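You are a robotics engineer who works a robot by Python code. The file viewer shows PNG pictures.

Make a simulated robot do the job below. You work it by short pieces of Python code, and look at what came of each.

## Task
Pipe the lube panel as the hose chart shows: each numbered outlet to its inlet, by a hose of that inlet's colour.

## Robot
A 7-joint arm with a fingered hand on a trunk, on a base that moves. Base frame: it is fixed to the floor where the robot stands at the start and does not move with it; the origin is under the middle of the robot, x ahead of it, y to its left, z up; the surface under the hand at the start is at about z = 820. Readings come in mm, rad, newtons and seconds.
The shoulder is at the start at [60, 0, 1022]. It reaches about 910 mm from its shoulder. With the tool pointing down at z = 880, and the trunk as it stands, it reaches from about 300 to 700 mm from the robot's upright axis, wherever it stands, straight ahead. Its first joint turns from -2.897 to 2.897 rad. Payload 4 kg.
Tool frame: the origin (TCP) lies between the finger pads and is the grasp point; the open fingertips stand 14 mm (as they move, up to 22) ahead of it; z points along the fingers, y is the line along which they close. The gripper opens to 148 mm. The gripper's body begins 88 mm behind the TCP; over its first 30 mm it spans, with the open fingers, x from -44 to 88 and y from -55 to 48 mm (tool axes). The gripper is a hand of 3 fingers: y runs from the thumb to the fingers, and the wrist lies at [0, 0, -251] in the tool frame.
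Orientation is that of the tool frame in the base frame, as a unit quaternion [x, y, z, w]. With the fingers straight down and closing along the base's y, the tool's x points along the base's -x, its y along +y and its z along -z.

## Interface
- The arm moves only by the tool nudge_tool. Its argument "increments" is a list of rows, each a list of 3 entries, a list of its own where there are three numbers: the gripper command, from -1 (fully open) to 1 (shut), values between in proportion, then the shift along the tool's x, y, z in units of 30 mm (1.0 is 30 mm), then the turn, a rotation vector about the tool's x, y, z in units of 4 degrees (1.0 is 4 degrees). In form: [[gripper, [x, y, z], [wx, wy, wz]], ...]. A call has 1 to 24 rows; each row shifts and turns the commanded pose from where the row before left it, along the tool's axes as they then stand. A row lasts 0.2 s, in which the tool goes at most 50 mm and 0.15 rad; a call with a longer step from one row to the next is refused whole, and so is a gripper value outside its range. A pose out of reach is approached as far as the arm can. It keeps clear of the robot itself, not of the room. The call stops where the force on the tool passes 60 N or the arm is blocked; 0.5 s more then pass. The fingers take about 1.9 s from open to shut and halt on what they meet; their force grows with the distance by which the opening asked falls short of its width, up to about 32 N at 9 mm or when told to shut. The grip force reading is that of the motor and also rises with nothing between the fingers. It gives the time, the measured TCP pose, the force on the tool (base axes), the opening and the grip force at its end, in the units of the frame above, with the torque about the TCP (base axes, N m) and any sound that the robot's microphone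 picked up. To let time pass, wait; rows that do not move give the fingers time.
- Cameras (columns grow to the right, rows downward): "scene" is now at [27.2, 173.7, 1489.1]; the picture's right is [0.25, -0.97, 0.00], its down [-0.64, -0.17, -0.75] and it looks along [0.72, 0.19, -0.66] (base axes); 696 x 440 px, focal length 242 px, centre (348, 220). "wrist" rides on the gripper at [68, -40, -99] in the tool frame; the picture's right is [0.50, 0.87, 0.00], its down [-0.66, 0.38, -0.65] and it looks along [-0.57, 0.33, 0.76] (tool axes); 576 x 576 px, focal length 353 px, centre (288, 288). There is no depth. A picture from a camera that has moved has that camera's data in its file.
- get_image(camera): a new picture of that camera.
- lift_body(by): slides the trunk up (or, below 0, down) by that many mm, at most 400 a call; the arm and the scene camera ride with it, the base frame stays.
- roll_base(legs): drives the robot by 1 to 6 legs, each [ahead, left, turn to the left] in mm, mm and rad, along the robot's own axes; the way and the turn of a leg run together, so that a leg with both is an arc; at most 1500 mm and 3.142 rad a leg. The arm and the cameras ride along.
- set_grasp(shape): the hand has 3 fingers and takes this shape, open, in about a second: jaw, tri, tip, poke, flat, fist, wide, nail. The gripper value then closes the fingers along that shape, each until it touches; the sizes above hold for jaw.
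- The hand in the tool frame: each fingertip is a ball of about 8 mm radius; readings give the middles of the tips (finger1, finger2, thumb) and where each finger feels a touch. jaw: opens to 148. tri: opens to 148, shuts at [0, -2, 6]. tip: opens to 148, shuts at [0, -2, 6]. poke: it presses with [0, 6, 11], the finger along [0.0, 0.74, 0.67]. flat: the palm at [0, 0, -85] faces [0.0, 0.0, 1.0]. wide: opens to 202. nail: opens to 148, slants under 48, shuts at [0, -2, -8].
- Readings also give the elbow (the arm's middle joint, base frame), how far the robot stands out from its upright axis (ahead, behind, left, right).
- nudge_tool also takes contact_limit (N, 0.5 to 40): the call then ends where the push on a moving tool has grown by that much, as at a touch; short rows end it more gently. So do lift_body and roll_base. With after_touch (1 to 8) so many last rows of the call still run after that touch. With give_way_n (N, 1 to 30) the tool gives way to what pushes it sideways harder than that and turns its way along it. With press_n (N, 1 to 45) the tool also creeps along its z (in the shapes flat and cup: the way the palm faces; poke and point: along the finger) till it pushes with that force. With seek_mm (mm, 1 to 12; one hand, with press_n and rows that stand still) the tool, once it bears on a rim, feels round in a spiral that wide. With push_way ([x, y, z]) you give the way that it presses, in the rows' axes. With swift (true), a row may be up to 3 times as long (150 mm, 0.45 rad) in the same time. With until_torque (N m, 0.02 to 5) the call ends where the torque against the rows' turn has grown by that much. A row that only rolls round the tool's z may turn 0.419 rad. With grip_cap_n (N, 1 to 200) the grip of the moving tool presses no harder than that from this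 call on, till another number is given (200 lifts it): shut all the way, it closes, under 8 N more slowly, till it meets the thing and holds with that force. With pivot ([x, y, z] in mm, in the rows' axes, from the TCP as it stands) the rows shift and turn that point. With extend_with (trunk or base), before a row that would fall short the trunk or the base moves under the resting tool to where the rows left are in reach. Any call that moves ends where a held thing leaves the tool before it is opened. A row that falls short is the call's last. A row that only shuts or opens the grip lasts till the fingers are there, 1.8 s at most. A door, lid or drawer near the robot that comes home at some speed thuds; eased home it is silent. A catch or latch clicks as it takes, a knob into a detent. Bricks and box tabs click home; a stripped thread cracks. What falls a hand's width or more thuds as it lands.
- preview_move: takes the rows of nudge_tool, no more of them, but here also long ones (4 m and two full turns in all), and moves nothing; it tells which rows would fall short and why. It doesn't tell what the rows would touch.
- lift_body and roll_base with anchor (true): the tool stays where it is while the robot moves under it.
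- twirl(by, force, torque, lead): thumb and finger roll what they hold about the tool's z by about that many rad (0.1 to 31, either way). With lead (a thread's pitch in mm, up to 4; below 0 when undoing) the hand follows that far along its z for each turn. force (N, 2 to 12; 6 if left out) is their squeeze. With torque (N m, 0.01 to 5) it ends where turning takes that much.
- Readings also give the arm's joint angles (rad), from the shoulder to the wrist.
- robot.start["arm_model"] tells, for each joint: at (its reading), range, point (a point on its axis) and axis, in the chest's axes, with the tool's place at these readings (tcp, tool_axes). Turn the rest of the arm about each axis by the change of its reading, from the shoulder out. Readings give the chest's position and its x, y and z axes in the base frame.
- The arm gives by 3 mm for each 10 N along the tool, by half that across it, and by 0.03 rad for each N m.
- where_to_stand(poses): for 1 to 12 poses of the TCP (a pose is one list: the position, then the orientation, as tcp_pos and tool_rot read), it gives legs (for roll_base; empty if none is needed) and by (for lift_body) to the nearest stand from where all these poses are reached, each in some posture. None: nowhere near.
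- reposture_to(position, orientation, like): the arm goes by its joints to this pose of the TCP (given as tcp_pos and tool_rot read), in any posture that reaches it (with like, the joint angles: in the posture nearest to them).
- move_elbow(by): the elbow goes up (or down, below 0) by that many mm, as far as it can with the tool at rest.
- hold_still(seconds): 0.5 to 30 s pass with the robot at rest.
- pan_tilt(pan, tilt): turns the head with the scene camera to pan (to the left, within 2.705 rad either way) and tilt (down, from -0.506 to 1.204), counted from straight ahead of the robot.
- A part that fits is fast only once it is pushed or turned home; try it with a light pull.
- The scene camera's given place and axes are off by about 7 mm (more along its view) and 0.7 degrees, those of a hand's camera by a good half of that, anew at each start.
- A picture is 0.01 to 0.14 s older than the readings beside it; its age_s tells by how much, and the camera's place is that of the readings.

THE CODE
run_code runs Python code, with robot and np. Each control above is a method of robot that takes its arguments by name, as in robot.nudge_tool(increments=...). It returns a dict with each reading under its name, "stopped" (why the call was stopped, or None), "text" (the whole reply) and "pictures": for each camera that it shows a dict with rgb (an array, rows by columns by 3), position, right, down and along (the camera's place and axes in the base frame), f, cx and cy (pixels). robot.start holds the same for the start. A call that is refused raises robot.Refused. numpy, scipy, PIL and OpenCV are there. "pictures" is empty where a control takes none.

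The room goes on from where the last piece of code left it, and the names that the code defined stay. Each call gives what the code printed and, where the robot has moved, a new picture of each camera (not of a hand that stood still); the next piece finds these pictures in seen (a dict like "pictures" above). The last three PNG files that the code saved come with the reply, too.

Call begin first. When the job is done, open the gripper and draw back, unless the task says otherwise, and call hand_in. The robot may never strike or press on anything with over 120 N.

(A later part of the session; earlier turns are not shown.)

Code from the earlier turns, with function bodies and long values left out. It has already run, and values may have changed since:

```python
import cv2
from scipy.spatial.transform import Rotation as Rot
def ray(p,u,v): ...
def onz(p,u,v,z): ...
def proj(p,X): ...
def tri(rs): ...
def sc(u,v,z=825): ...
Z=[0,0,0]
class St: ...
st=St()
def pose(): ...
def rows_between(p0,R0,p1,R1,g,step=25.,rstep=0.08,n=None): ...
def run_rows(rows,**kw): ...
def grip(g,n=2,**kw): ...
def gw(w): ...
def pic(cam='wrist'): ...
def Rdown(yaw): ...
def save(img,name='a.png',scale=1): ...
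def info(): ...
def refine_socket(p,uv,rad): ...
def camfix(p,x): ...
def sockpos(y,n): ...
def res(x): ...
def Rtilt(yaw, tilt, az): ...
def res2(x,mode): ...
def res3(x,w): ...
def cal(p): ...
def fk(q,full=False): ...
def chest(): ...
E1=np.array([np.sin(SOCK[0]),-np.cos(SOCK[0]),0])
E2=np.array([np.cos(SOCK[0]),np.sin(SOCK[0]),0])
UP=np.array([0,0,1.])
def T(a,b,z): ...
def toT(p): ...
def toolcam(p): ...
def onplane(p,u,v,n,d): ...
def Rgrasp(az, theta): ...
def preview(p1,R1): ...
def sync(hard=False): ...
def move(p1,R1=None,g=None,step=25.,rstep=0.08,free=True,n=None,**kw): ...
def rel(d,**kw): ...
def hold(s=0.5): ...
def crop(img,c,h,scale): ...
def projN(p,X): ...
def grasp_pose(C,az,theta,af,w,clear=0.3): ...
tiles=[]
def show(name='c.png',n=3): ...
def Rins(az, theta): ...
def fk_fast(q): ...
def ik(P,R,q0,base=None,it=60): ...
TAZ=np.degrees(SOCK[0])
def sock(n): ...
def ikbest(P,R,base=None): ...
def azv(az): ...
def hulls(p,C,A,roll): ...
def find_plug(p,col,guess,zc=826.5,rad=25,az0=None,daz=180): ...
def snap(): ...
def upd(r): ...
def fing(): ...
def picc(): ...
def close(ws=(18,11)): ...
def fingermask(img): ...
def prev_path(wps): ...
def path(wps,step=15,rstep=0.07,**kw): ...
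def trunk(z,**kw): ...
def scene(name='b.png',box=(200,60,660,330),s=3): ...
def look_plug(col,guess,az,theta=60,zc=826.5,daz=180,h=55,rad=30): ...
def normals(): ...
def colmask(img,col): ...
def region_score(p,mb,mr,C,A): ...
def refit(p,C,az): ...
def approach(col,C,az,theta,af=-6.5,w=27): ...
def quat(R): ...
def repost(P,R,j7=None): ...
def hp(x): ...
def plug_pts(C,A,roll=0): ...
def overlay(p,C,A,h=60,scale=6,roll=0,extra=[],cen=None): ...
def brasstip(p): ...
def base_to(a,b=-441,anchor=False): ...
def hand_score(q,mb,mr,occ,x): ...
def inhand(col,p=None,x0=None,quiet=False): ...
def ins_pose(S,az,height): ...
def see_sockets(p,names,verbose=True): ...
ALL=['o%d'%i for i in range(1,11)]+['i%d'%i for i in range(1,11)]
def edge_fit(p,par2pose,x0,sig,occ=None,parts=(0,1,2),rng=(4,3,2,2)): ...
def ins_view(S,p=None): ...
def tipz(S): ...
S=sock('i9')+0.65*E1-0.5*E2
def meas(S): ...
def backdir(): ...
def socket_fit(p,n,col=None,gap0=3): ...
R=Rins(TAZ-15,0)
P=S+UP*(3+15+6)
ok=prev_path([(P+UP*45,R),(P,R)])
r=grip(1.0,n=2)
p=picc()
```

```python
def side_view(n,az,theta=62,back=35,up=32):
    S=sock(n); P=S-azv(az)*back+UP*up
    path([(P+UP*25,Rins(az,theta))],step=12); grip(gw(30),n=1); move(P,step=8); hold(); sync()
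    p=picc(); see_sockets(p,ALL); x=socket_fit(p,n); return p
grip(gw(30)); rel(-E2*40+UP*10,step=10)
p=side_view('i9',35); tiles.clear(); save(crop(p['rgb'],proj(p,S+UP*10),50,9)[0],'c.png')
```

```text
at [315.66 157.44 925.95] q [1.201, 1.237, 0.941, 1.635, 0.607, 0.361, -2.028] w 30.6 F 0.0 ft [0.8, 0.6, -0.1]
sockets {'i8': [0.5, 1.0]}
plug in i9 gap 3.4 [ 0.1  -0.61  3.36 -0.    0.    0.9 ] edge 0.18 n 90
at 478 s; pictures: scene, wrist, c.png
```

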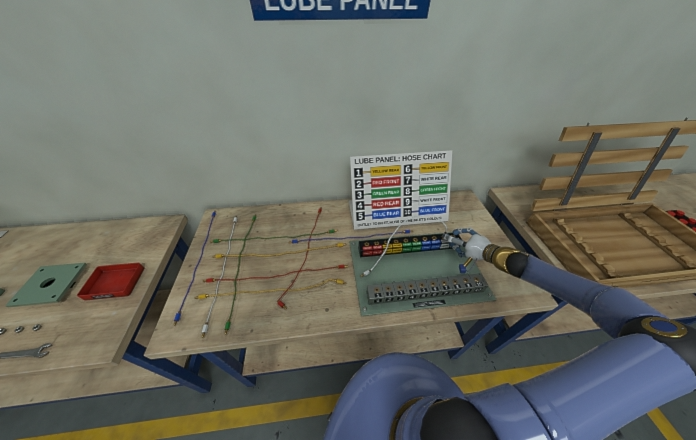

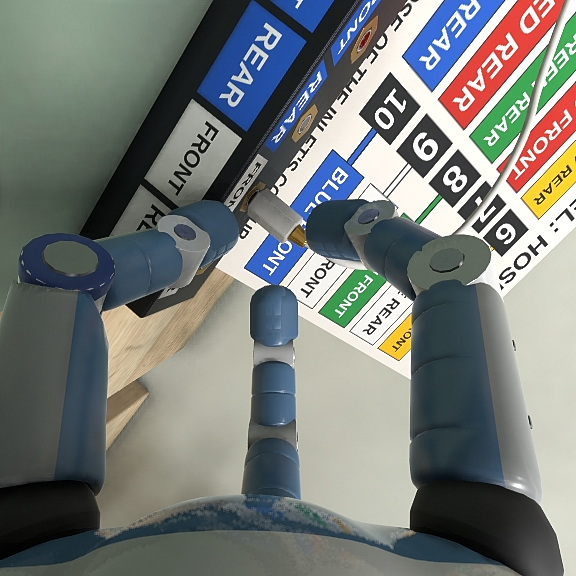

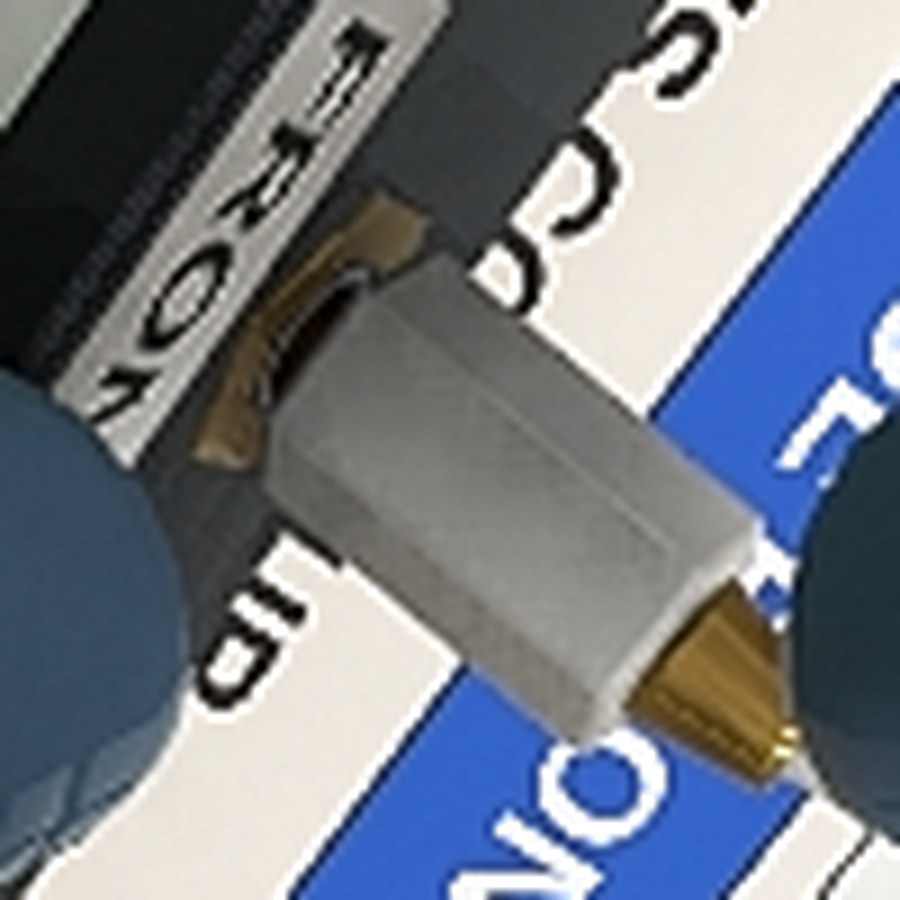

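```python
rel(UP*45,step=10)
R=Rins(TAZ-15,0); P=S+UP*(3+22+8+6)
path([(P+UP*30,R)],step=10); print(st.r['elbow'])
move(P+UP*1,step=5); hold(); sync(); snap()
grip(gw(5),n=3,grip_cap_n=30); fing(); snap()
for k in range(16):
    r=run_rows(rows_between(st.cp,st.cR,st.cp-UP*1.5,st.cR,st.g,n=1)+[[st.g,Z,Z]]*2); st.cp=st.cp-UP*1.5
    print(round(st.cp[2],1),r['tcp_pos'][2],r.get('mean force'),np.mean(r['fingertips'],0),r['grip_width'],r['finger_force'])
    if r['stopped'] or r['ft_force'][2]>27: break
snap(); show()
```

```text
at [304.29 189.54 937.57] q [0.117, 1.134, -0.223, 0.721, 0.209, 1.309, -0.276] w 30.6 F 0.1 ft [-0.1, -0.4, -0.1]
[430.5, -238.6, 1238.1]
  w 9.0 F 4.8 [[7.7, 4.1, 4.1], [-8.5, 4.0, 3.5], [0.0, -8.8, 3.7]] touch [[2.1, 1.0, 7.6], [-3.0, 2.4, 6.5], [-0.3, -3.2, 6.7]] ft [0.5, -0.6, 2.8] [743.0, -318.4, 909.9]
907.2 909.6 [-0.06, -0.17, 4.7] [-0.13 -0.2   4.03] 8.9 10.7
905.7 909.4 [-0.12, -0.13, 6.78] [-0.13 -0.2   4.03] 8.8 11.4
904.2 907.1 [-0.36, -0.04, 9.07] [-0.47 -0.3   4.17] 8.8 12.5
902.7 906.1 [-0.39, -0.25, 8.42] [-0.47 -0.3   4.17] 8.8 12.6
901.2 904.8 [-0.3, 0.08, 9.7] [-0.47 -0.3   4.17] 8.8 12.9
899.7 904.4 [-0.09, 0.13, 12.25] [-0.47 -0.3   4.17] 8.9 13.7
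898.2 904.9 [-0.58, -0.1, 14.15] [-0.27 -0.2   3.77] 8.8 12.8
896.7 904.6 [-0.85, -0.06, 16.05] [-0.27 -0.2   3.77] 8.8 13.9
895.2 904.4 [-0.9, -0.17, 20.32] [-0.27 -0.2   3.77] 8.9 13.9
893.7 905.0 [-0.76, -0.04, 22.35] [-0.27 -0.2   3.77] 9.0 14.2
892.2 904.9 [-1.04, 0.45, 24.24] [-0.27 -0.2   3.77] 8.9 14.3
890.7 904.7 [-1.56, 0.04, 27.99] [-0.27 -0.2   3.77] 9.0 14.2
at 497 s; pictures: scene, wrist, c.png
```

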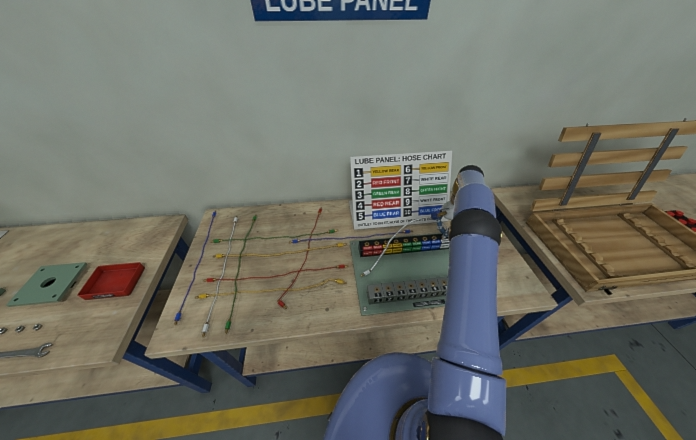

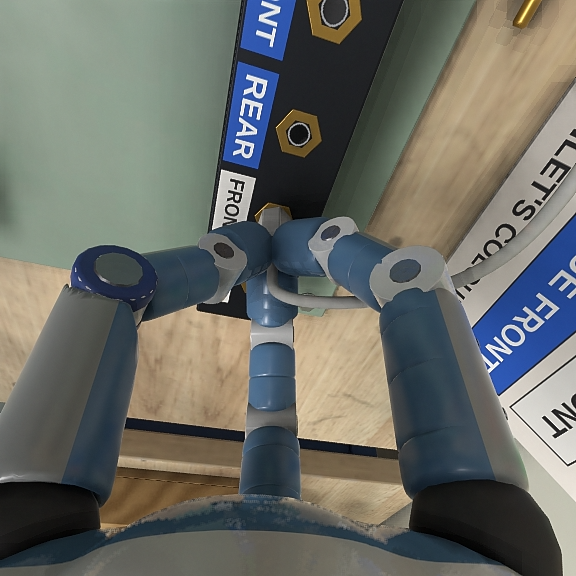

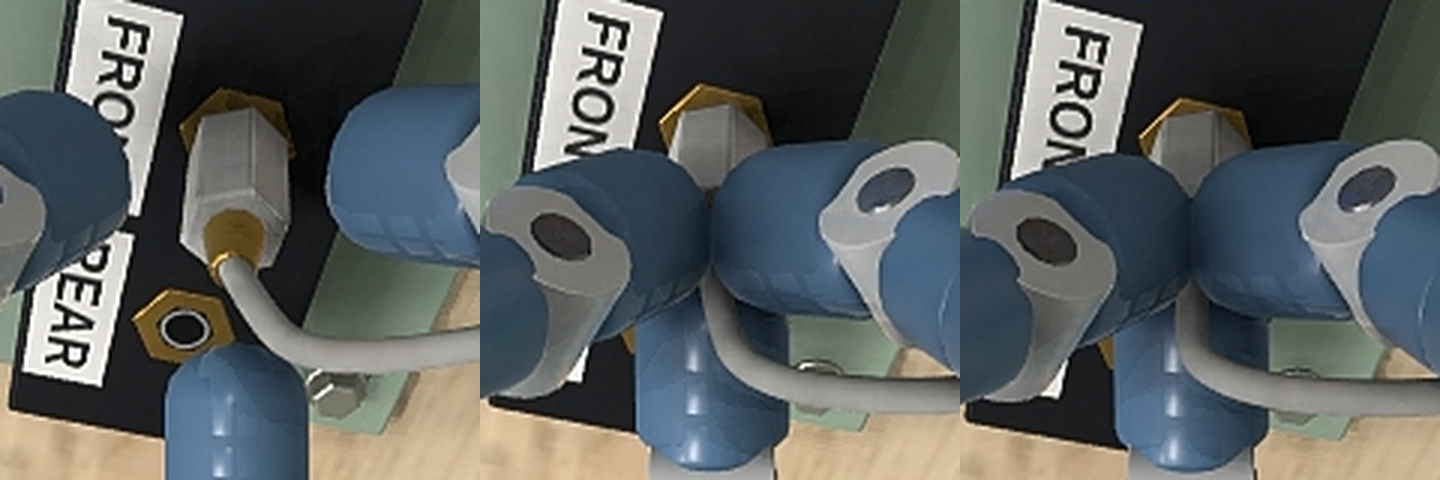

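```python
move(S+UP*35,step=3,free=False); fing(); grip(gw(27)); rel(UP*30,step=6); rel(-E2*40,step=10)
p=side_view('i9',45); tiles.clear(); save(crop(p['rgb'],proj(p,S+UP*10),50,7)[0],'c.png'); print(st.r['elbow'])
```

```text
w 8.5 F 12.7 [[7.3, 4.7, 4.0], [-8.5, 4.0, 3.5], [0.4, -8.7, 4.5]] touch [[2.2, 1.9, 6.3], [-2.7, 2.2, 5.7], [-0.2, -2.4, 6.0]] ft [-0.2, 0.7, 5.1] [742.5, -317.6, 906.2]
at [320.82 159.7  925.77] q [1.075, 1.211, 0.782, 1.433, 0.607, 0.67, -2.028] w 25.7 F 0.1 ft [0.6, -0.3, -0.4]
sockets {'i8': [0.25, -1.0]}
plug in i9 gap -0.0 [-0.   -0.   -0.    0.   -0.    0.35] edge 0.25 n 102
[296.1, -472.7, 1205.4]
at 509 s; pictures: scene, wrist, c.png
```

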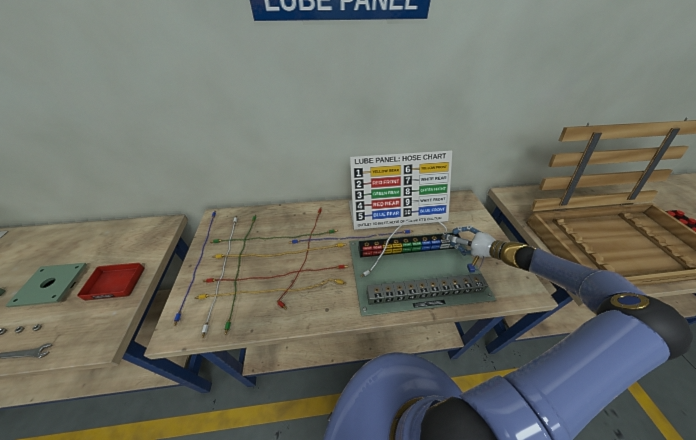

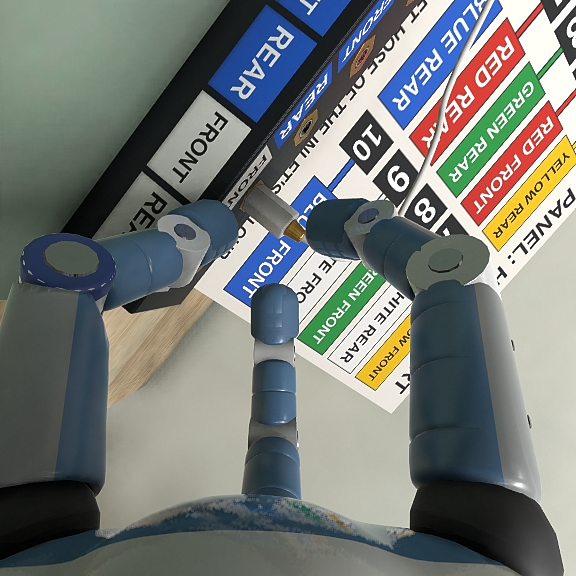

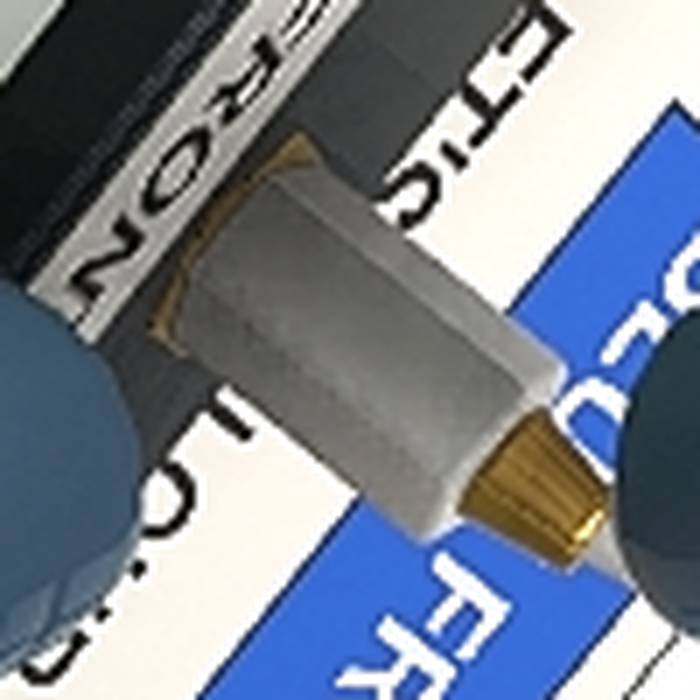

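```python
rel(UP*140,step=15)
path([(T(150,80,1060),Rgrasp(165,90)),(T(0,95,960),Rgrasp(105,70))],step=20,rstep=0.1); grip(gw(80),n=1); hold(); sync()
pa=picc(); tiles.clear()
C,az=find_plug(pa,'w',T(-20,95,0),zc=831,rad=40)
C,az=look_plug('w',C,az,zc=831,daz=24); pb=picc()
def pose5(x): return np.array(x[:3]),azv(x[3])*np.cos(x[4])-UP*np.sin(x[4]),x[5]
def fit_free(p,C,az,sz=3):
    x,e,n=edge_fit(p,pose5,np.r_[C,az,0.01,0.01],np.array([3,3,sz,5,0.2,0.3]),occ=fingermask(p['rgb']),rng=(5,3,2,2)); print('free fit',x,'pitch %.1f'%np.degrees(x[4]),round(e,2),n)
    c,A,ro=pose5(x); tiles.append(overlay(p,c,A,h=60,scale=4,roll=ro)[0]); return x
xa=fit_free(pa,C,az); xb=fit_free(pb,C,az)
print(tri([(pa['position'],(xa[:3]-pa['position'])/np.linalg.norm(xa[:3]-pa['position'])),(pb['position'],(xb[:3]-pb['position'])/np.linalg.norm(xb[:3]-pb['position']))]))
show(n=4)
```

```text
at [  0.19  95.18 959.94] q [-0.12, 0.6, 0.014, 1.714, 0.421, 0.923, 1.173] w 28.8 F 0.2 ft [0.2, 1.0, 0.3]
plug w [556.7  -32.85 831.  ] T [-20.36  86.56] az -38.2 roll 0.06 score 0.72 edge 0.81 n 75
at [-26.96  81.83 885.78] q [-0.719, 0.667, -0.106, 2.002, 2.164, -0.546, 2.183] w 78.6 F 0.1 ft [0.2, -0.7, 0.4]
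plug w [560.17 -35.57 831.  ] T [-16.81  89.17] az -48.2 roll -0.02 score 0.65 edge 0.24 n 115
free fit [557.62 -33.58 828.61 -51.     0.16  -0.05] pitch 8.9 0.27 92
free fit [561.05 -35.24 829.05 -48.95  -0.03  -0.  ] pitch -1.8 0.21 114
(array([559.3 , -34.76, 832.4 ]), [1.2433111857178472, 1.2433111857178436])
at 526 s; pictures: scene, wrist, c.png
```

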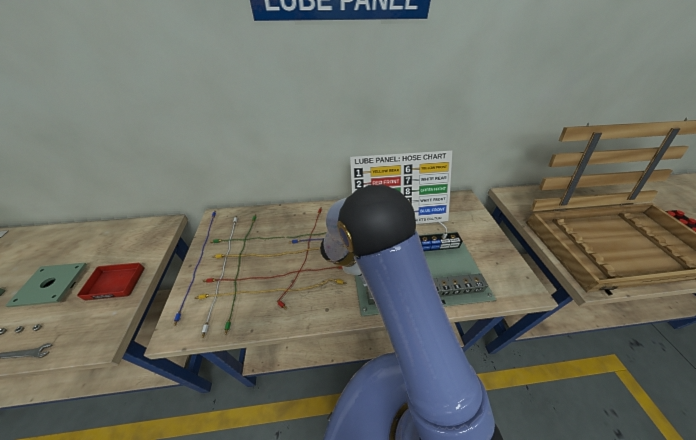

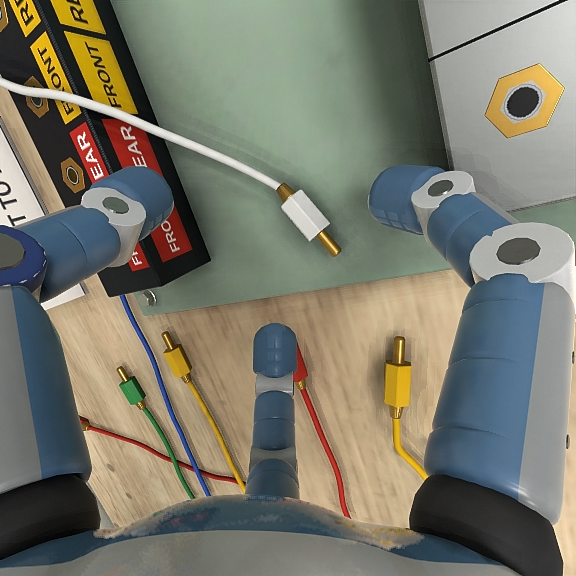

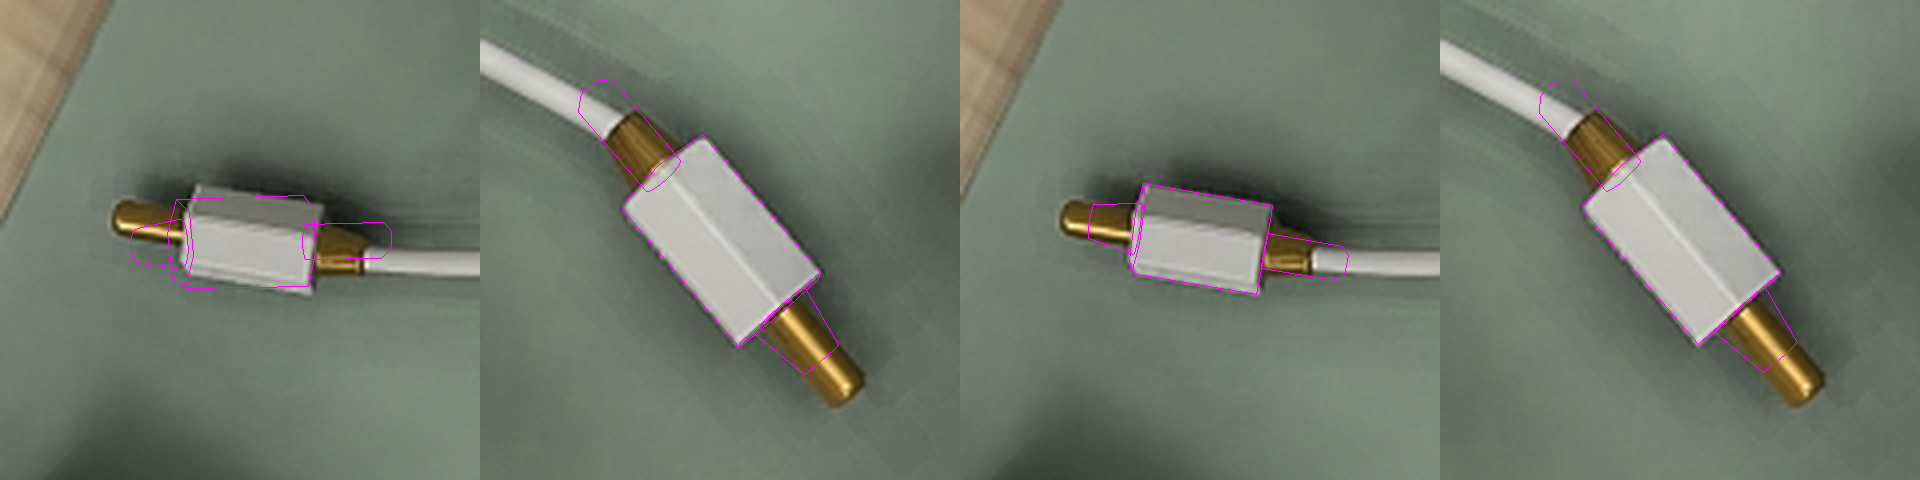

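```python
def pin_side(p,C,A):
    # brass length beyond each end of the body, along the axis (+A, -A)
    h=cv2.cvtColor(np.ascontiguousarray(p['rgb']),cv2.COLOR_RGB2HSV).astype(int); out=[]
    m=(h[...,0]>=12)&(h[...,0]<=27)&(h[...,1]>115); s=np.cross(A,UP)
    def cov(ts):
        uv=np.clip(projN(p,np.array([C+A*t+s*o for t in ts for o in (-1.8,-1,0,1,1.8)])).astype(int),0,575); return m[uv[:,1],uv[:,0]].mean()
    return [cov(sg*np.array([21,22,23.]))-cov(sg*np.array([28,29.5,31.])) for sg in (1,-1)]
def find_plug(p,col,guess,zc=826.5,rad=25,az0=None,daz=180):
    mb=colmask(p['rgb'],col); mr=colmask(p['rgb'],'brass')
    if col=='w': mb&=cv2.cvtColor(np.ascontiguousarray(p['rgb']),cv2.COLOR_RGB2HSV)[...,1]<24
    g=np.array([guess[0],guess[1],zc]); sc_=353/((g-p['position'])@p['along'])
    dt=cv2.distanceTransform(mb.astype(np.uint8),cv2.DIST_L2,3); dt=cv2.GaussianBlur(dt,(0,0),3*sc_)
    vv,uu=np.nonzero(dt>1.0*sc_)
    d=p['along']+np.outer((uu+.5-288)/p['f'],p['right'])+np.outer((vv+.5-288)/p['f'],p['down']); X=p['position']+d*((zc-p['position'][2])/d[:,2])[:,None]
    ok=np.linalg.norm(X-g,axis=1)<rad
    if not ok.any(): raise RuntimeError('no blob')
    C=X[ok][np.argmax(dt[vv[ok],uu[ok]])]
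    cands=[]
    for az in (np.arange(0,360,10) if az0 is None else np.arange(az0-daz,az0+daz+1,8)):
        cands.append(max((region_score(p,mb,mr,C+azv(az)*s_+azv(az+90)*l_,azv(az)),az,s_,l_) for s_ in (-3,0,3) for l_ in (-1.5,0,1.5)))
    cands.sort(reverse=True); res=[]
    starts=[cands[0]]+[c for c in cands if abs((c[1]-cands[0][1]+180)%360-180)>120][:1]
    for cur,az,s_,l_ in starts:
        x=np.r_[(C+azv(az)*s_+azv(az+90)*l_)[:2],az]
        for stp in (1.5,0.7):
            for it in range(10):
                s2,dx=max([(region_score(p,mb,mr,np.r_[(x+dx)[:2],zc],azv((x+dx)[2])),tuple(dx)) for dx in np.vstack([np.diag([1,1,3.]),-np.diag([1,1,3.])])*stp])
                if s2<=cur: break
                cur=s2;x=x+dx
        x2,e,n=edge_fit(p,lambda x:(np.array([x[0],x[1],zc]),azv(x[2]),x[3]),np.r_[x,0],np.array([2,2,6,0.2]),rng=(4,3,2))
        C2=np.array([x2[0],x2[1],zc]); ps=pin_side(p,C2,azv(x2[2])); res.append((cur+0.5*(ps[0]-ps[1]),cur,ps,x2,e,n))
    _,cur,ps,x2,e,n=max(res,key=lambda t:t[0]); C=np.array([x2[0],x2[1],zc]); az=x2[2]%360
    print('plug',col,'T',toT(C),'az %.1f score %.2f pin %.2f/%.2f edge %.2f n %d'%(az,cur,ps[0],ps[1],e,n))
    tiles.append(overlay(p,C,azv(az),h=60,scale=4,roll=x2[3])[0])
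    return C,az
def az_pitch(R):
    az=np.degrees(np.arctan2(R[1,0],R[0,0]))+90   # tool x lies level
    a=azv(az); return az%360,np.degrees(np.arctan2(-R[2,2],R[:,2]@a))
def radial(P):
    c=chest()[0]+[60,0,0]; return np.degrees(np.arctan2(P[1]-c[1],P[0]-c[0]))
def unwrap(az,P): r_=radial(P); return r_+(az-r_)%360
def travel_wps(P,az,pitch,via=90):
    P=np.array(P,float); a0,p0=az_pitch(st.cR); P0=st.cp
    a0=unwrap(a0,P0); q=st.r['joint angles']
    rel0=a0-radial(P0)
    if rel0<60 and q[6]<0: a0+=360
    if rel0>300 and q[6]>0: a0-=360
    a1=unwrap(az,P)
    if abs(a1-a0)<40: return [(P,Rgrasp(az,pitch))]
    n=int(np.ceil(abs(a1-a0)/100)); ts=np.linspace(0.2,0.8,n+1)
    return [(P0+(P-P0)*t,Rgrasp(a0+(a1-a0)*f,via)) for t,f in zip(ts,np.linspace(0.08,0.92,n+1))]+[(P,Rgrasp(az,pitch))]
def travel(P,az,pitch,step=20,via=90): path(travel_wps(P,az,pitch,via),step=step,rstep=0.1)
def look_plug(col,guess,az,theta=60,zc=826.5,daz=40,h=55,rad=30):
    g=np.array([guess[0],guess[1],zc]); P=g+UP*h-azv(az)*8
    if np.degrees(Rot.from_matrix(st.cR.T@Rgrasp(az,theta)).magnitude())>45 or np.linalg.norm((st.cp-P)[:2])>80:
        if st.cp[2]<1000: move(np.r_[st.cp[:2],1020],step=20)
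        travel(np.r_[P[:2],1020],az,max(theta,70))
    path([(P,Rgrasp(az,theta))],step=20,rstep=0.1); grip(gw(80),n=1); hold(); sync()
    return find_plug(picc(),col,g,zc=zc,rad=rad,az0=az if daz<180 else None,daz=daz)
print(az_pitch(Rgrasp(130,40)),az_pitch(Rgrasp(200,140)))
tiles.clear(); C,az=find_plug(pa,'w',T(-20,90,0),zc=830.5,rad=40); C,az=find_plug(pb,'w',T(-20,90,0),zc=830.5,rad=40)
rel(UP*220,step=20); repost(T(-20,80,1100),Rgrasp(az,85)); show()
```

```text
(np.float64(130.0), np.float64(40.0)) (np.float64(200.0), np.float64(140.0))
plug w T [-19.17  87.99 830.5 ] az 131.9 score 0.68 pin 0.80/0.00 edge 0.22 n 96
plug w T [-16.87  89.4  830.5 ] az 131.6 score 0.90 pin 1.00/0.00 edge 0.23 n 138
repost [-0.38  0.37 -0.09  1.56  0.12  1.25  1.1 ] [-0.38, 0.375, -0.099, 1.557, 0.127, 1.25, 1.091]
at 532 s; pictures: scene, wrist, c.png
```

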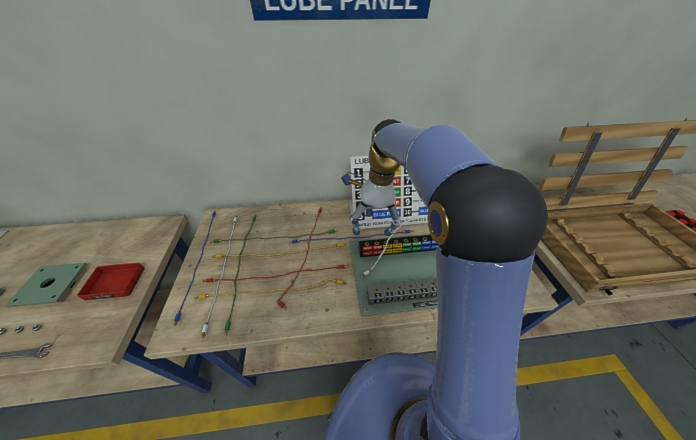

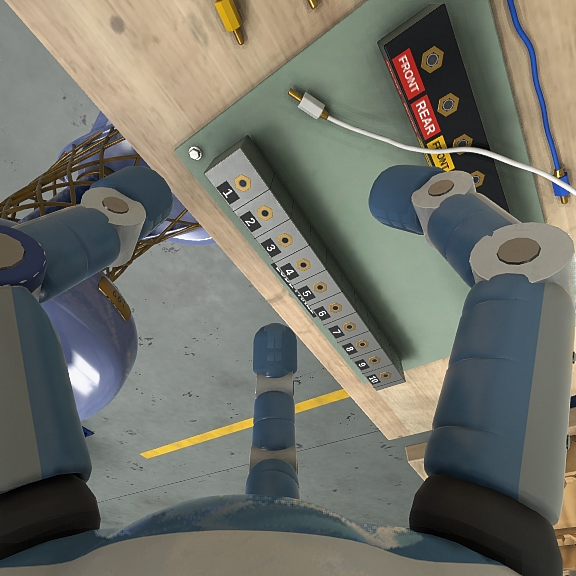

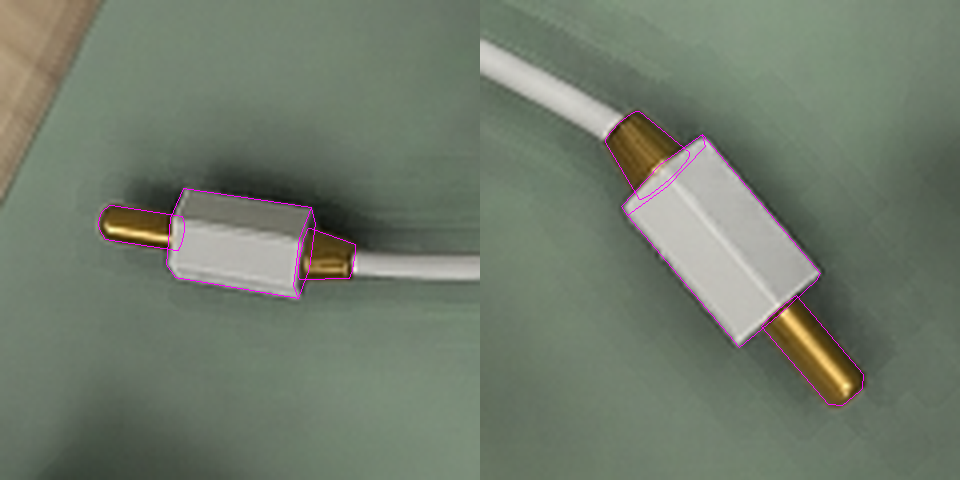

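```python
def pick(col,C,az,theta=48,af=-7.0):
    P,R=grasp_pose(C,az,theta,af,27)
    if np.degrees(Rot.from_matrix(st.cR.T@R).magnitude())>45: raise RuntimeError('turn too big')
    grip(gw(27),n=1,grip_cap_n=3); path([(P+UP*22,R)],step=10); sync()
    move(P+UP*5,step=6); hold(); sync()
    C,az=refit(picc(),C,az)
    P,R=grasp_pose(C,az,theta,af,20)
    move(P+UP*4,R,step=4,free=False); grip(gw(20))
    r=move(P-UP*4,step=1,contact_limit=3,free=False); print('  contact dz %.1f'%(st.cp[2]-P[2]),r.get('touch'))
    if st.cp[2]-P[2]>2.0:
        r=move(P-UP*4,step=1,contact_limit=3,free=False); print('  again dz %.1f'%(st.cp[2]-P[2]),r.get('touch'))
    rel([0,0,-1.5],g=1.0,n=4,free=False); grip(1.0,n=2); grip(1.0,n=2,grip_cap_n=6); fing()
    rel([0,0,16],step=2); grip(1.0,n=3,grip_cap_n=11); hold(2); fing(); sync()
    t=st.r.get('touch') or [None]*3
    if t[0] is None or t[1] is None: raise RuntimeError('not held')
    inhand(col)
tiles.clear()
C,az=look_plug('w',C,az,zc=831)
pick('w',C,az); show()
```

```text
at [ -9.43  92.22 885.55] q [-0.093, 0.897, 0.03, 1.477, 0.436, 1.122, 0.698] w 78.9 F 0.0 ft [0.7, 0.5, 0.2]
plug w T [-18.86  87.47 831.  ] az 132.0 score 0.66 pin 0.87/0.00 edge 0.18 n 134
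at [-14.52  89.61 866.79] q [-0.002, 1.058, 0.091, 1.33, 0.497, 1.285, 0.632] w 25.8 F 0.1 ft [0.7, 0.3, 0.0]
  refit [ 0.14 -1.06  0.  ] daz 0.3 edge 0.24 n 137
STOPPED: stopped in row 5: the force on the tool changed by as much as was asked; the commanded pose now lies on the ro
  contact dz 1.3 [[11.7, 11.1, 14.6], [-11.5, 12.1, 15.1], None]
  w 5.3 F 4.7 [[12.2, 4.8, 6.7], [-12.3, 6.0, 6.2], [0.4, -5.7, 6.3]] touch [[7.5, 7.2, 7.2], [-6.8, 7.9, 8.2], [-0.8, -2.9, 11.2]] ft [-0.9, 0.1, 4.2] [562.1, -38.5, 844.5]
  w 5.3 F 11.2 [[10.2, 5.1, 5.1], [-11.7, 4.3, 5.6], [0.0, -2.6, 3.4]] touch [[6.0, 6.1, 10.3], [-6.1, 5.4, 9.7], [0.1, 0.7, 5.6]] ft [-0.3, 0.6, 0.1] [560.8, -38.1, 858.6]
inhand [-0.38  5.25 14.42 47.24  0.16 -0.01] tip [ -0.31 -13.11  31.39] edge 0.22 n 62 fingers s -5.8 h 7.0
at 550 s; pictures: scene, wrist, c.png
```

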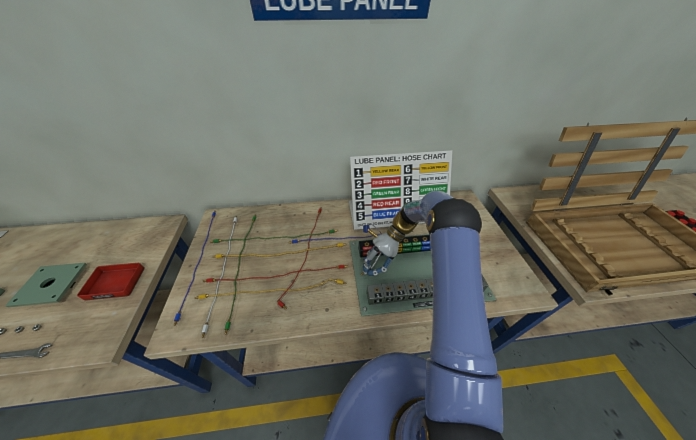

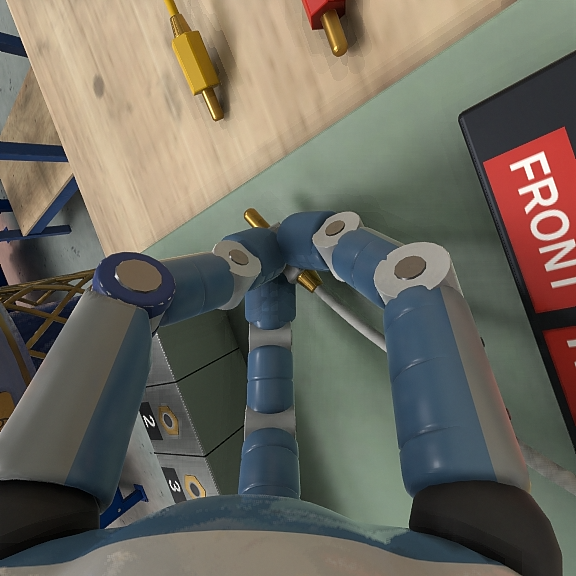

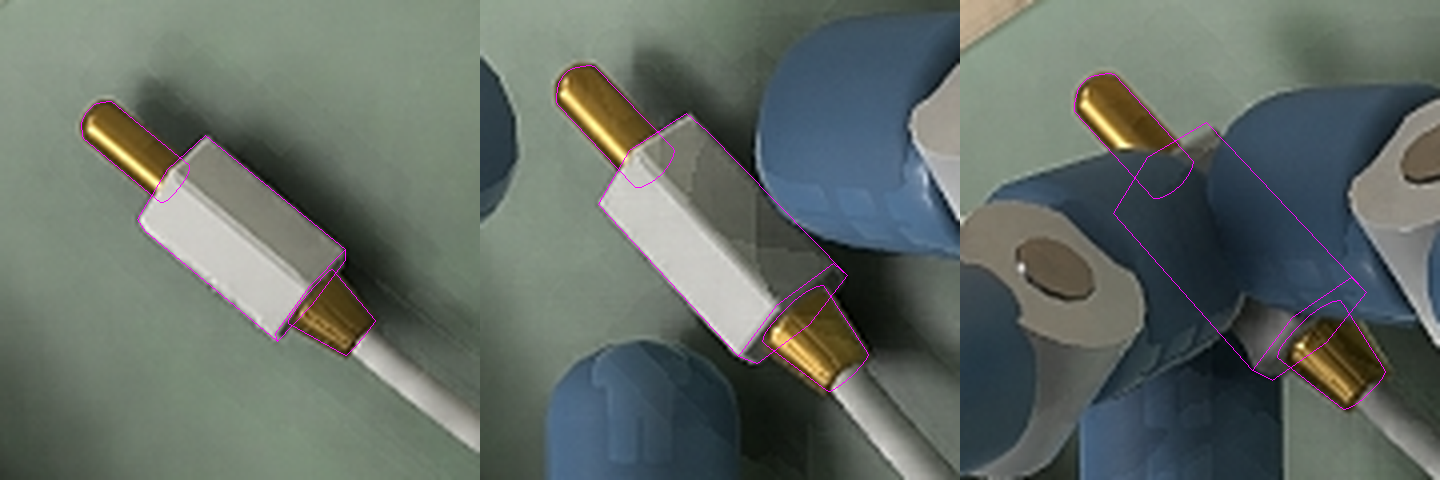

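```python
def hover(n,az,col,h=30):
    S=sock(n); P,R=ins_pose(S,az,h); a,pt=az_pitch(R)
    path([(P+UP*50,R),(P,R)],step=10); hold(); sync()
    old=st.hx.copy(); inhand(col,x0=old); print('  shift',st.hx[:4]-old[:4])
    o=see_sockets(picc(),ALL); return o
tiles.clear()
path([(T(30,80,960),Rgrasp(135,60)),(T(170,20,1050),Rgrasp(165,90)),(T(290,-10,1020),Rgrasp(200,120))],step=12)
o=hover('o9',TAZ+8,'w'); show()
```

```text
at [ 290.33  -10.06 1019.86] q [0.733, 0.276, 0.166, 2.105, 0.747, 0.565, -1.525] w 5.0 F 10.8 ft [-0.1, 0.2, -0.2]
at [305.86 -14.31 929.74] q [1.091, 0.62, 0.372, 2.199, 1.524, 0.552, -2.646] w 5.0 F 11.2 ft [-0.4, 0.2, 0.5]
inhand [-0.36  5.7  14.52 49.6   0.33  0.  ] tip [ -0.22 -13.34  30.72] edge 0.21 n 65 fingers s -5.2 h 7.6
  shift [0.01 0.45 0.1  2.36]
sockets {'o8': [0.25, 0.75], 'o9': [0.25, 0.75], 'o10': [0.25, 1.0], 'i7': [0.0, -0.75]}
at 562 s; pictures: scene, wrist, c.png
```

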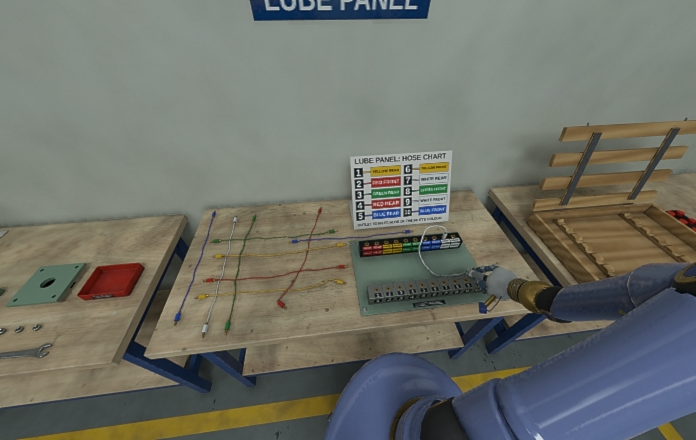

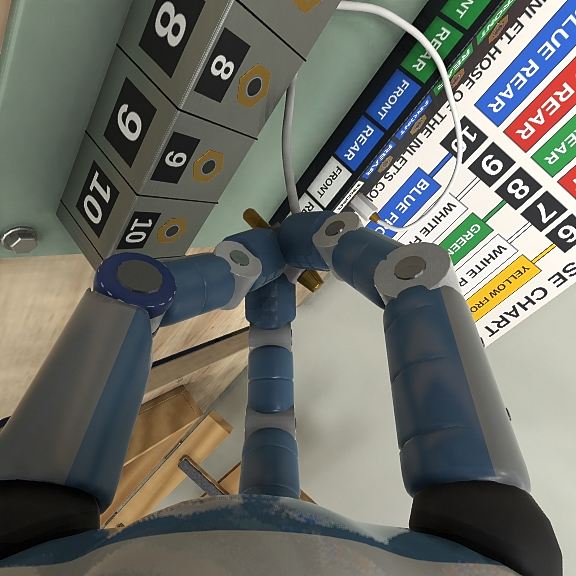

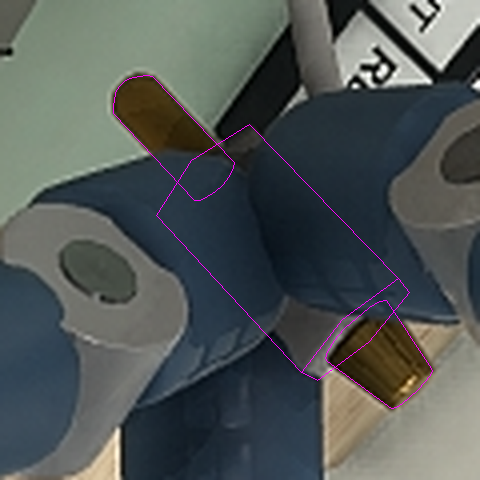

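```python
tiles.clear()
path([(T(320,-30,1020),Rgrasp(200,115)),(T(385,-80,1140),Rgrasp(195,100))],step=12); fing()
s=scene('b.png',box=(330,150,560,330),s=3)
path([(T(360,-40,1000),Rgrasp(195,115))],step=12)
o=hover('o9',TAZ,'w'); show()
```

```text
at [ 384.82  -79.95 1140.08] q [0.586, 0.281, -0.124, 1.576, 0.188, 1.194, -1.025] w 5.0 F 11.4 ft [0.0, -1.1, -0.7]
  w 5.0 F 11.4 [[10.2, 5.1, 5.1], [-11.7, 4.3, 5.6], [-0.3, -1.8, 3.8]] touch [[5.7, 5.8, 10.4], [-6.2, 7.0, 10.0], [0.2, 1.1, 5.8]] ft [0.0, -1.1, -0.7] [505.0, -467.1, 1140.4]
at [ 360.26  -39.78 1000.18] q [0.721, 0.382, 0.03, 1.967, 0.611, 0.621, -1.426] w 5.0 F 11.1 ft [-0.4, -0.5, -1.3]
at [303.78 -14.63 929.03] q [1.117, 0.614, 0.414, 2.295, 1.885, 0.541, -2.911] w 6.0 F 11.7 ft [0.2, -0.3, -0.8]
inhand [-0.3   5.71 14.51 52.32  0.8   0.02] tip [  0.05 -14.07  29.79] edge 0.13 n 69 fingers s -4.8 h 8.2
  shift [ 0.06  0.01 -0.01  2.72]
sockets {'o8': [0.25, 0.5], 'o9': [0.25, 0.5], 'o10': [0.5, 0.5], 'i7': [0.75, -1.25]}
at 574 s; pictures: scene, wrist, b.png, c.png
```

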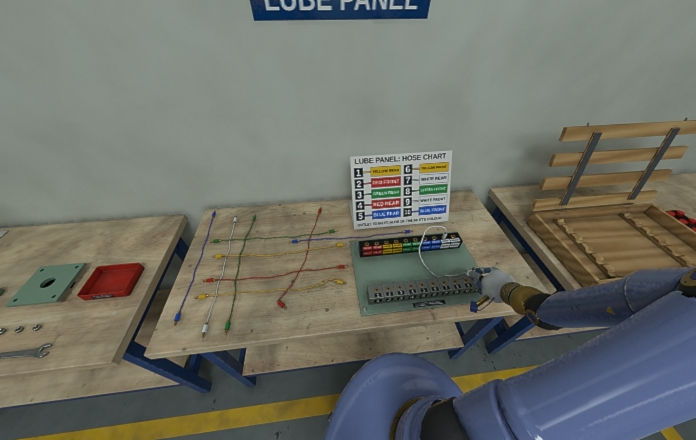

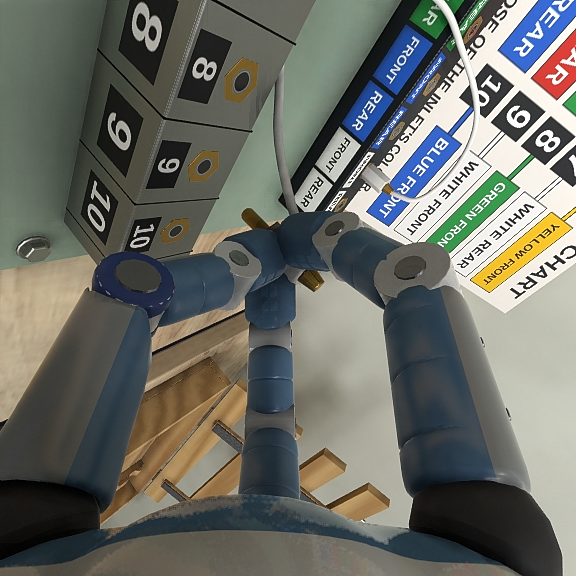

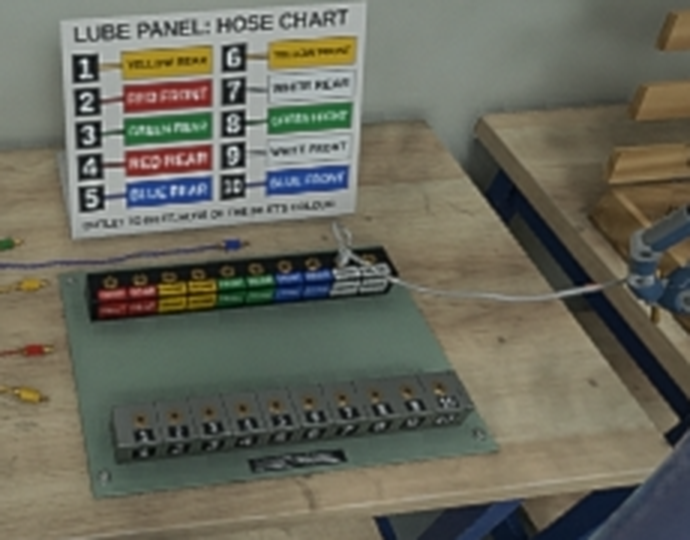

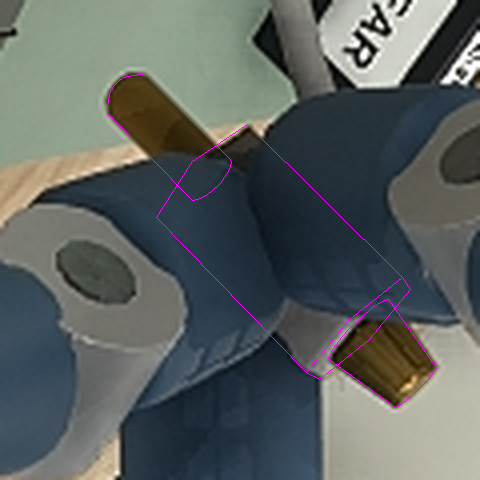

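```python
def sock_off(o,n):
    v=[x for k,x in o.items() if k[0]==n[0] and abs(int(k[1:])-int(n[1:]))<=2]
    if not v: return np.zeros(3)
    m=np.median(v,0); return m[0]*E1+m[1]*E2
def insert(n,az,col,o,depth=10):
    S=sock(n)+sock_off(o,n); P,R=ins_pose(S,az,10); move(P,R,step=6); hold(); sync()
    old=st.hx.copy(); inhand(col,x0=old,quiet=True)
    if np.abs(st.hx[1:3]-old[1:3]).max()>1.5 or abs(st.hx[3]-old[3])>5:
        print('  fit jumped, keeping the old one'); st.hx=old; C_,A_,_=hp(old); st.tip=C_+25*A_; st.A=A_
    o2=see_sockets(picc(),ALL,verbose=False)
    if any(k[0]==n[0] for k in o2): S=sock(n)+0.5*(sock_off(o,n)+sock_off(o2,n))
    P,R=ins_pose(S,az,2); move(P,R,step=3,free=False); hold(); ins_view(S); st.S=S
    for k in range(8):
        r=run_rows(rows_between(st.cp,st.cR,st.cp-UP*2,st.cR,st.g,n=2)+[[st.g,Z,Z]]*2); st.cp=st.cp-UP*2
        d=-meas(S)[2]; F=r.get('mean force') or r['ft_force']; print('   depth %.1f'%d,F,end=';')
        if r['stopped']: sync(True); break
        if d>=depth or (F[2]>3.5 and d<2.5) or F[2]>8: break
    print(); ins_view(S); fing()
    return d,F
def let_go():
    b=backdir(); F=st.r.get('mean force') or [0,0,0]
    rel(UP*min(3.5,max(0,F[2])*0.45),step=2,free=False)
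    rel(b*7+UP*10,g=gw(15),n=4,free=False); rel(b*10+UP*28,step=8); grip(gw(27),n=1)
tiles.clear()
P,R=ins_pose(sock('o9'),TAZ+14,30); move(P,R,step=8)
d,F=insert('o9',TAZ+14,'w',o); show()
```

```text
inhand [-0.23  5.63 14.36 52.71  0.77  0.35] tip [  0.11 -14.26  29.5 ] edge 0.06 n 66 fingers s -4.7 h 8.1
   depth -0.4 [0.36, -0.14, 0.12];   depth 2.3 [-0.45, 0.12, -0.01];   depth 3.9 [-0.3, -0.21, 1.42];   depth 5.7 [-0.65, -0.33, 3.92];   depth 6.8 [0.16, -0.06, 2.75];   depth 7.9 [-0.26, 0.23, 4.4];   depth 9.1 [-1.14, 0.38, 6.02];   depth 12.1 [-2.09, 0.08, 8.78];
  w 6.3 F 10.9 [[9.8, 5.8, 5.1], [-10.2, 6.5, 5.0], [-0.1, -0.7, 2.2]] touch [[5.4, 7.0, 8.5], [-5.8, 6.7, 10.6], None] ft [-1.9, 0.3, 8.3] [547.4, -375.7, 885.8]
at 586 s; pictures: scene, wrist, c.png
```

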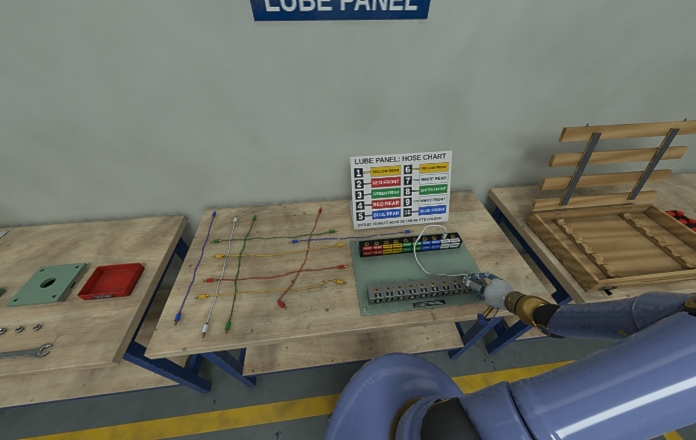

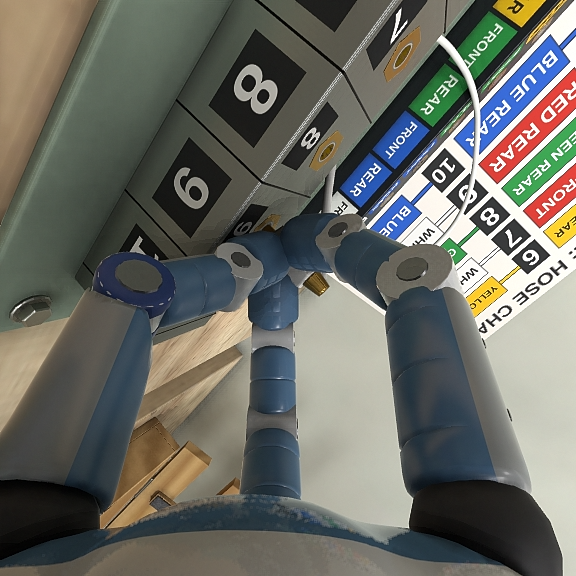

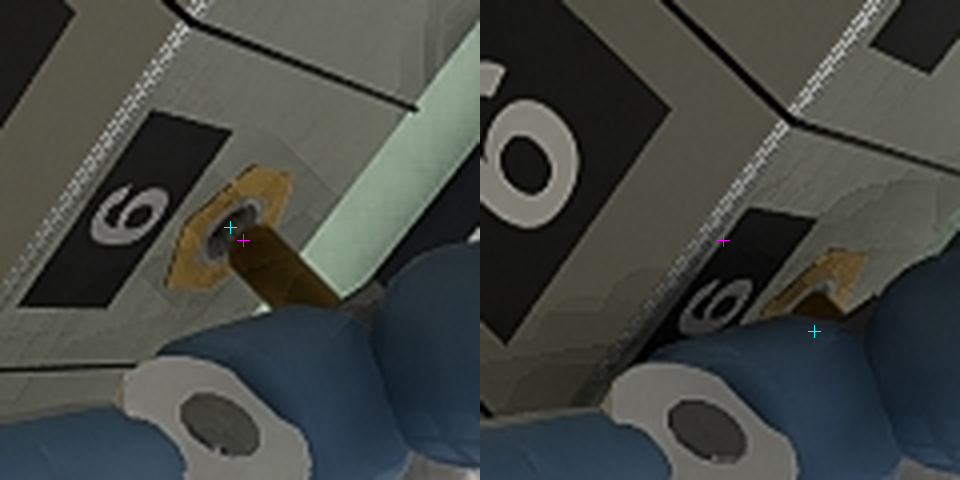

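```python
def socket_fit(p,n,show_=True):
    S=sock(n); occ=fingermask(p['rgb']); best=None
    f=lambda x:(S+np.array([x[0]-1,x[1]-1,11+x[2]]),np.array([x[3],x[4],-1.]),x[5])
    for g0 in (0.1,4):
      for ro in (0.1,0.45,0.8):
        x,e,m=edge_fit(p,f,[1,1,g0,0,0,ro],np.array([0.3,0.3,5,0.02,0.02,1]),occ=occ,parts=(1,2),rng=(5,3,2))
        if best is None or e<best[1]: best=(x,e,m)
    x,e,m=best; print('plug in',n,'gap %.1f'%x[2],'edge %.2f n %d'%(e,m))
    C,A,ro=f(x)
    if show_: tiles.append(overlay(p,C,A,h=60,scale=4,roll=ro)[0])
    return x
def seat(n,az,gap=5,S=None):
    S=st.S if S is None else S; R=Rins(az,0)
    path([(S+UP*75,R)],step=10); grip(gw(25),n=1)
    r=move(S+UP*(38+gap),step=4,contact_limit=4); hold(); sync(); snap()
    if r['stopped'] and st.cp[2]>S[2]+42+gap: raise RuntimeError('touched early')
    grip(gw(5),n=3,grip_cap_n=30); log=[]
    for k in range(18):
        r=run_rows(rows_between(st.cp,st.cR,st.cp-UP*1.75,st.cR,st.g,n=1)+[[st.g,Z,Z]]*2); st.cp=st.cp-UP*1.75
        F=r.get('mean force') or r['ft_force']; log.append((round(r['tcp_pos'][2]-S[2],1),round(F[2],1)))
        if r['stopped'] or F[2]>24 or np.hypot(F[0],F[1])>9: break
    print('  seat',n,' '.join('%.1f/%.0f'%l for l in log),F,'w',r['grip_width'],'tips z %.1f'%np.mean(r['fingertips'],0)[2]); snap()
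    if r['stopped']: sync(True)
    move(S+UP*36,step=3,free=False); grip(gw(24)); move(S+UP*62,step=5); hold(); sync()
    socket_fit(picc(),n)
tiles.clear(); let_go(); seat('o9',TAZ); show()
```

```text
at [304.35   1.03 943.83] q [0.106, 0.618, -0.356, 1.735, 0.279, 0.838, -0.855] w 25.3 F 0.1 ft [0.3, 0.4, -0.4]
  >> heard: snap
  seat o9 42.8/5 42.0/7 41.2/9 39.8/10 39.3/12 37.7/11 35.9/11 35.8/14 35.4/18 35.0/21 34.9/23 34.7/29 [-1.97, 3.47, 28.73] w 6.4 tips z 4.8
plug in o9 gap -1.3 edge 0.37 n 62
at 614 s; pictures: scene, wrist, c.png
```

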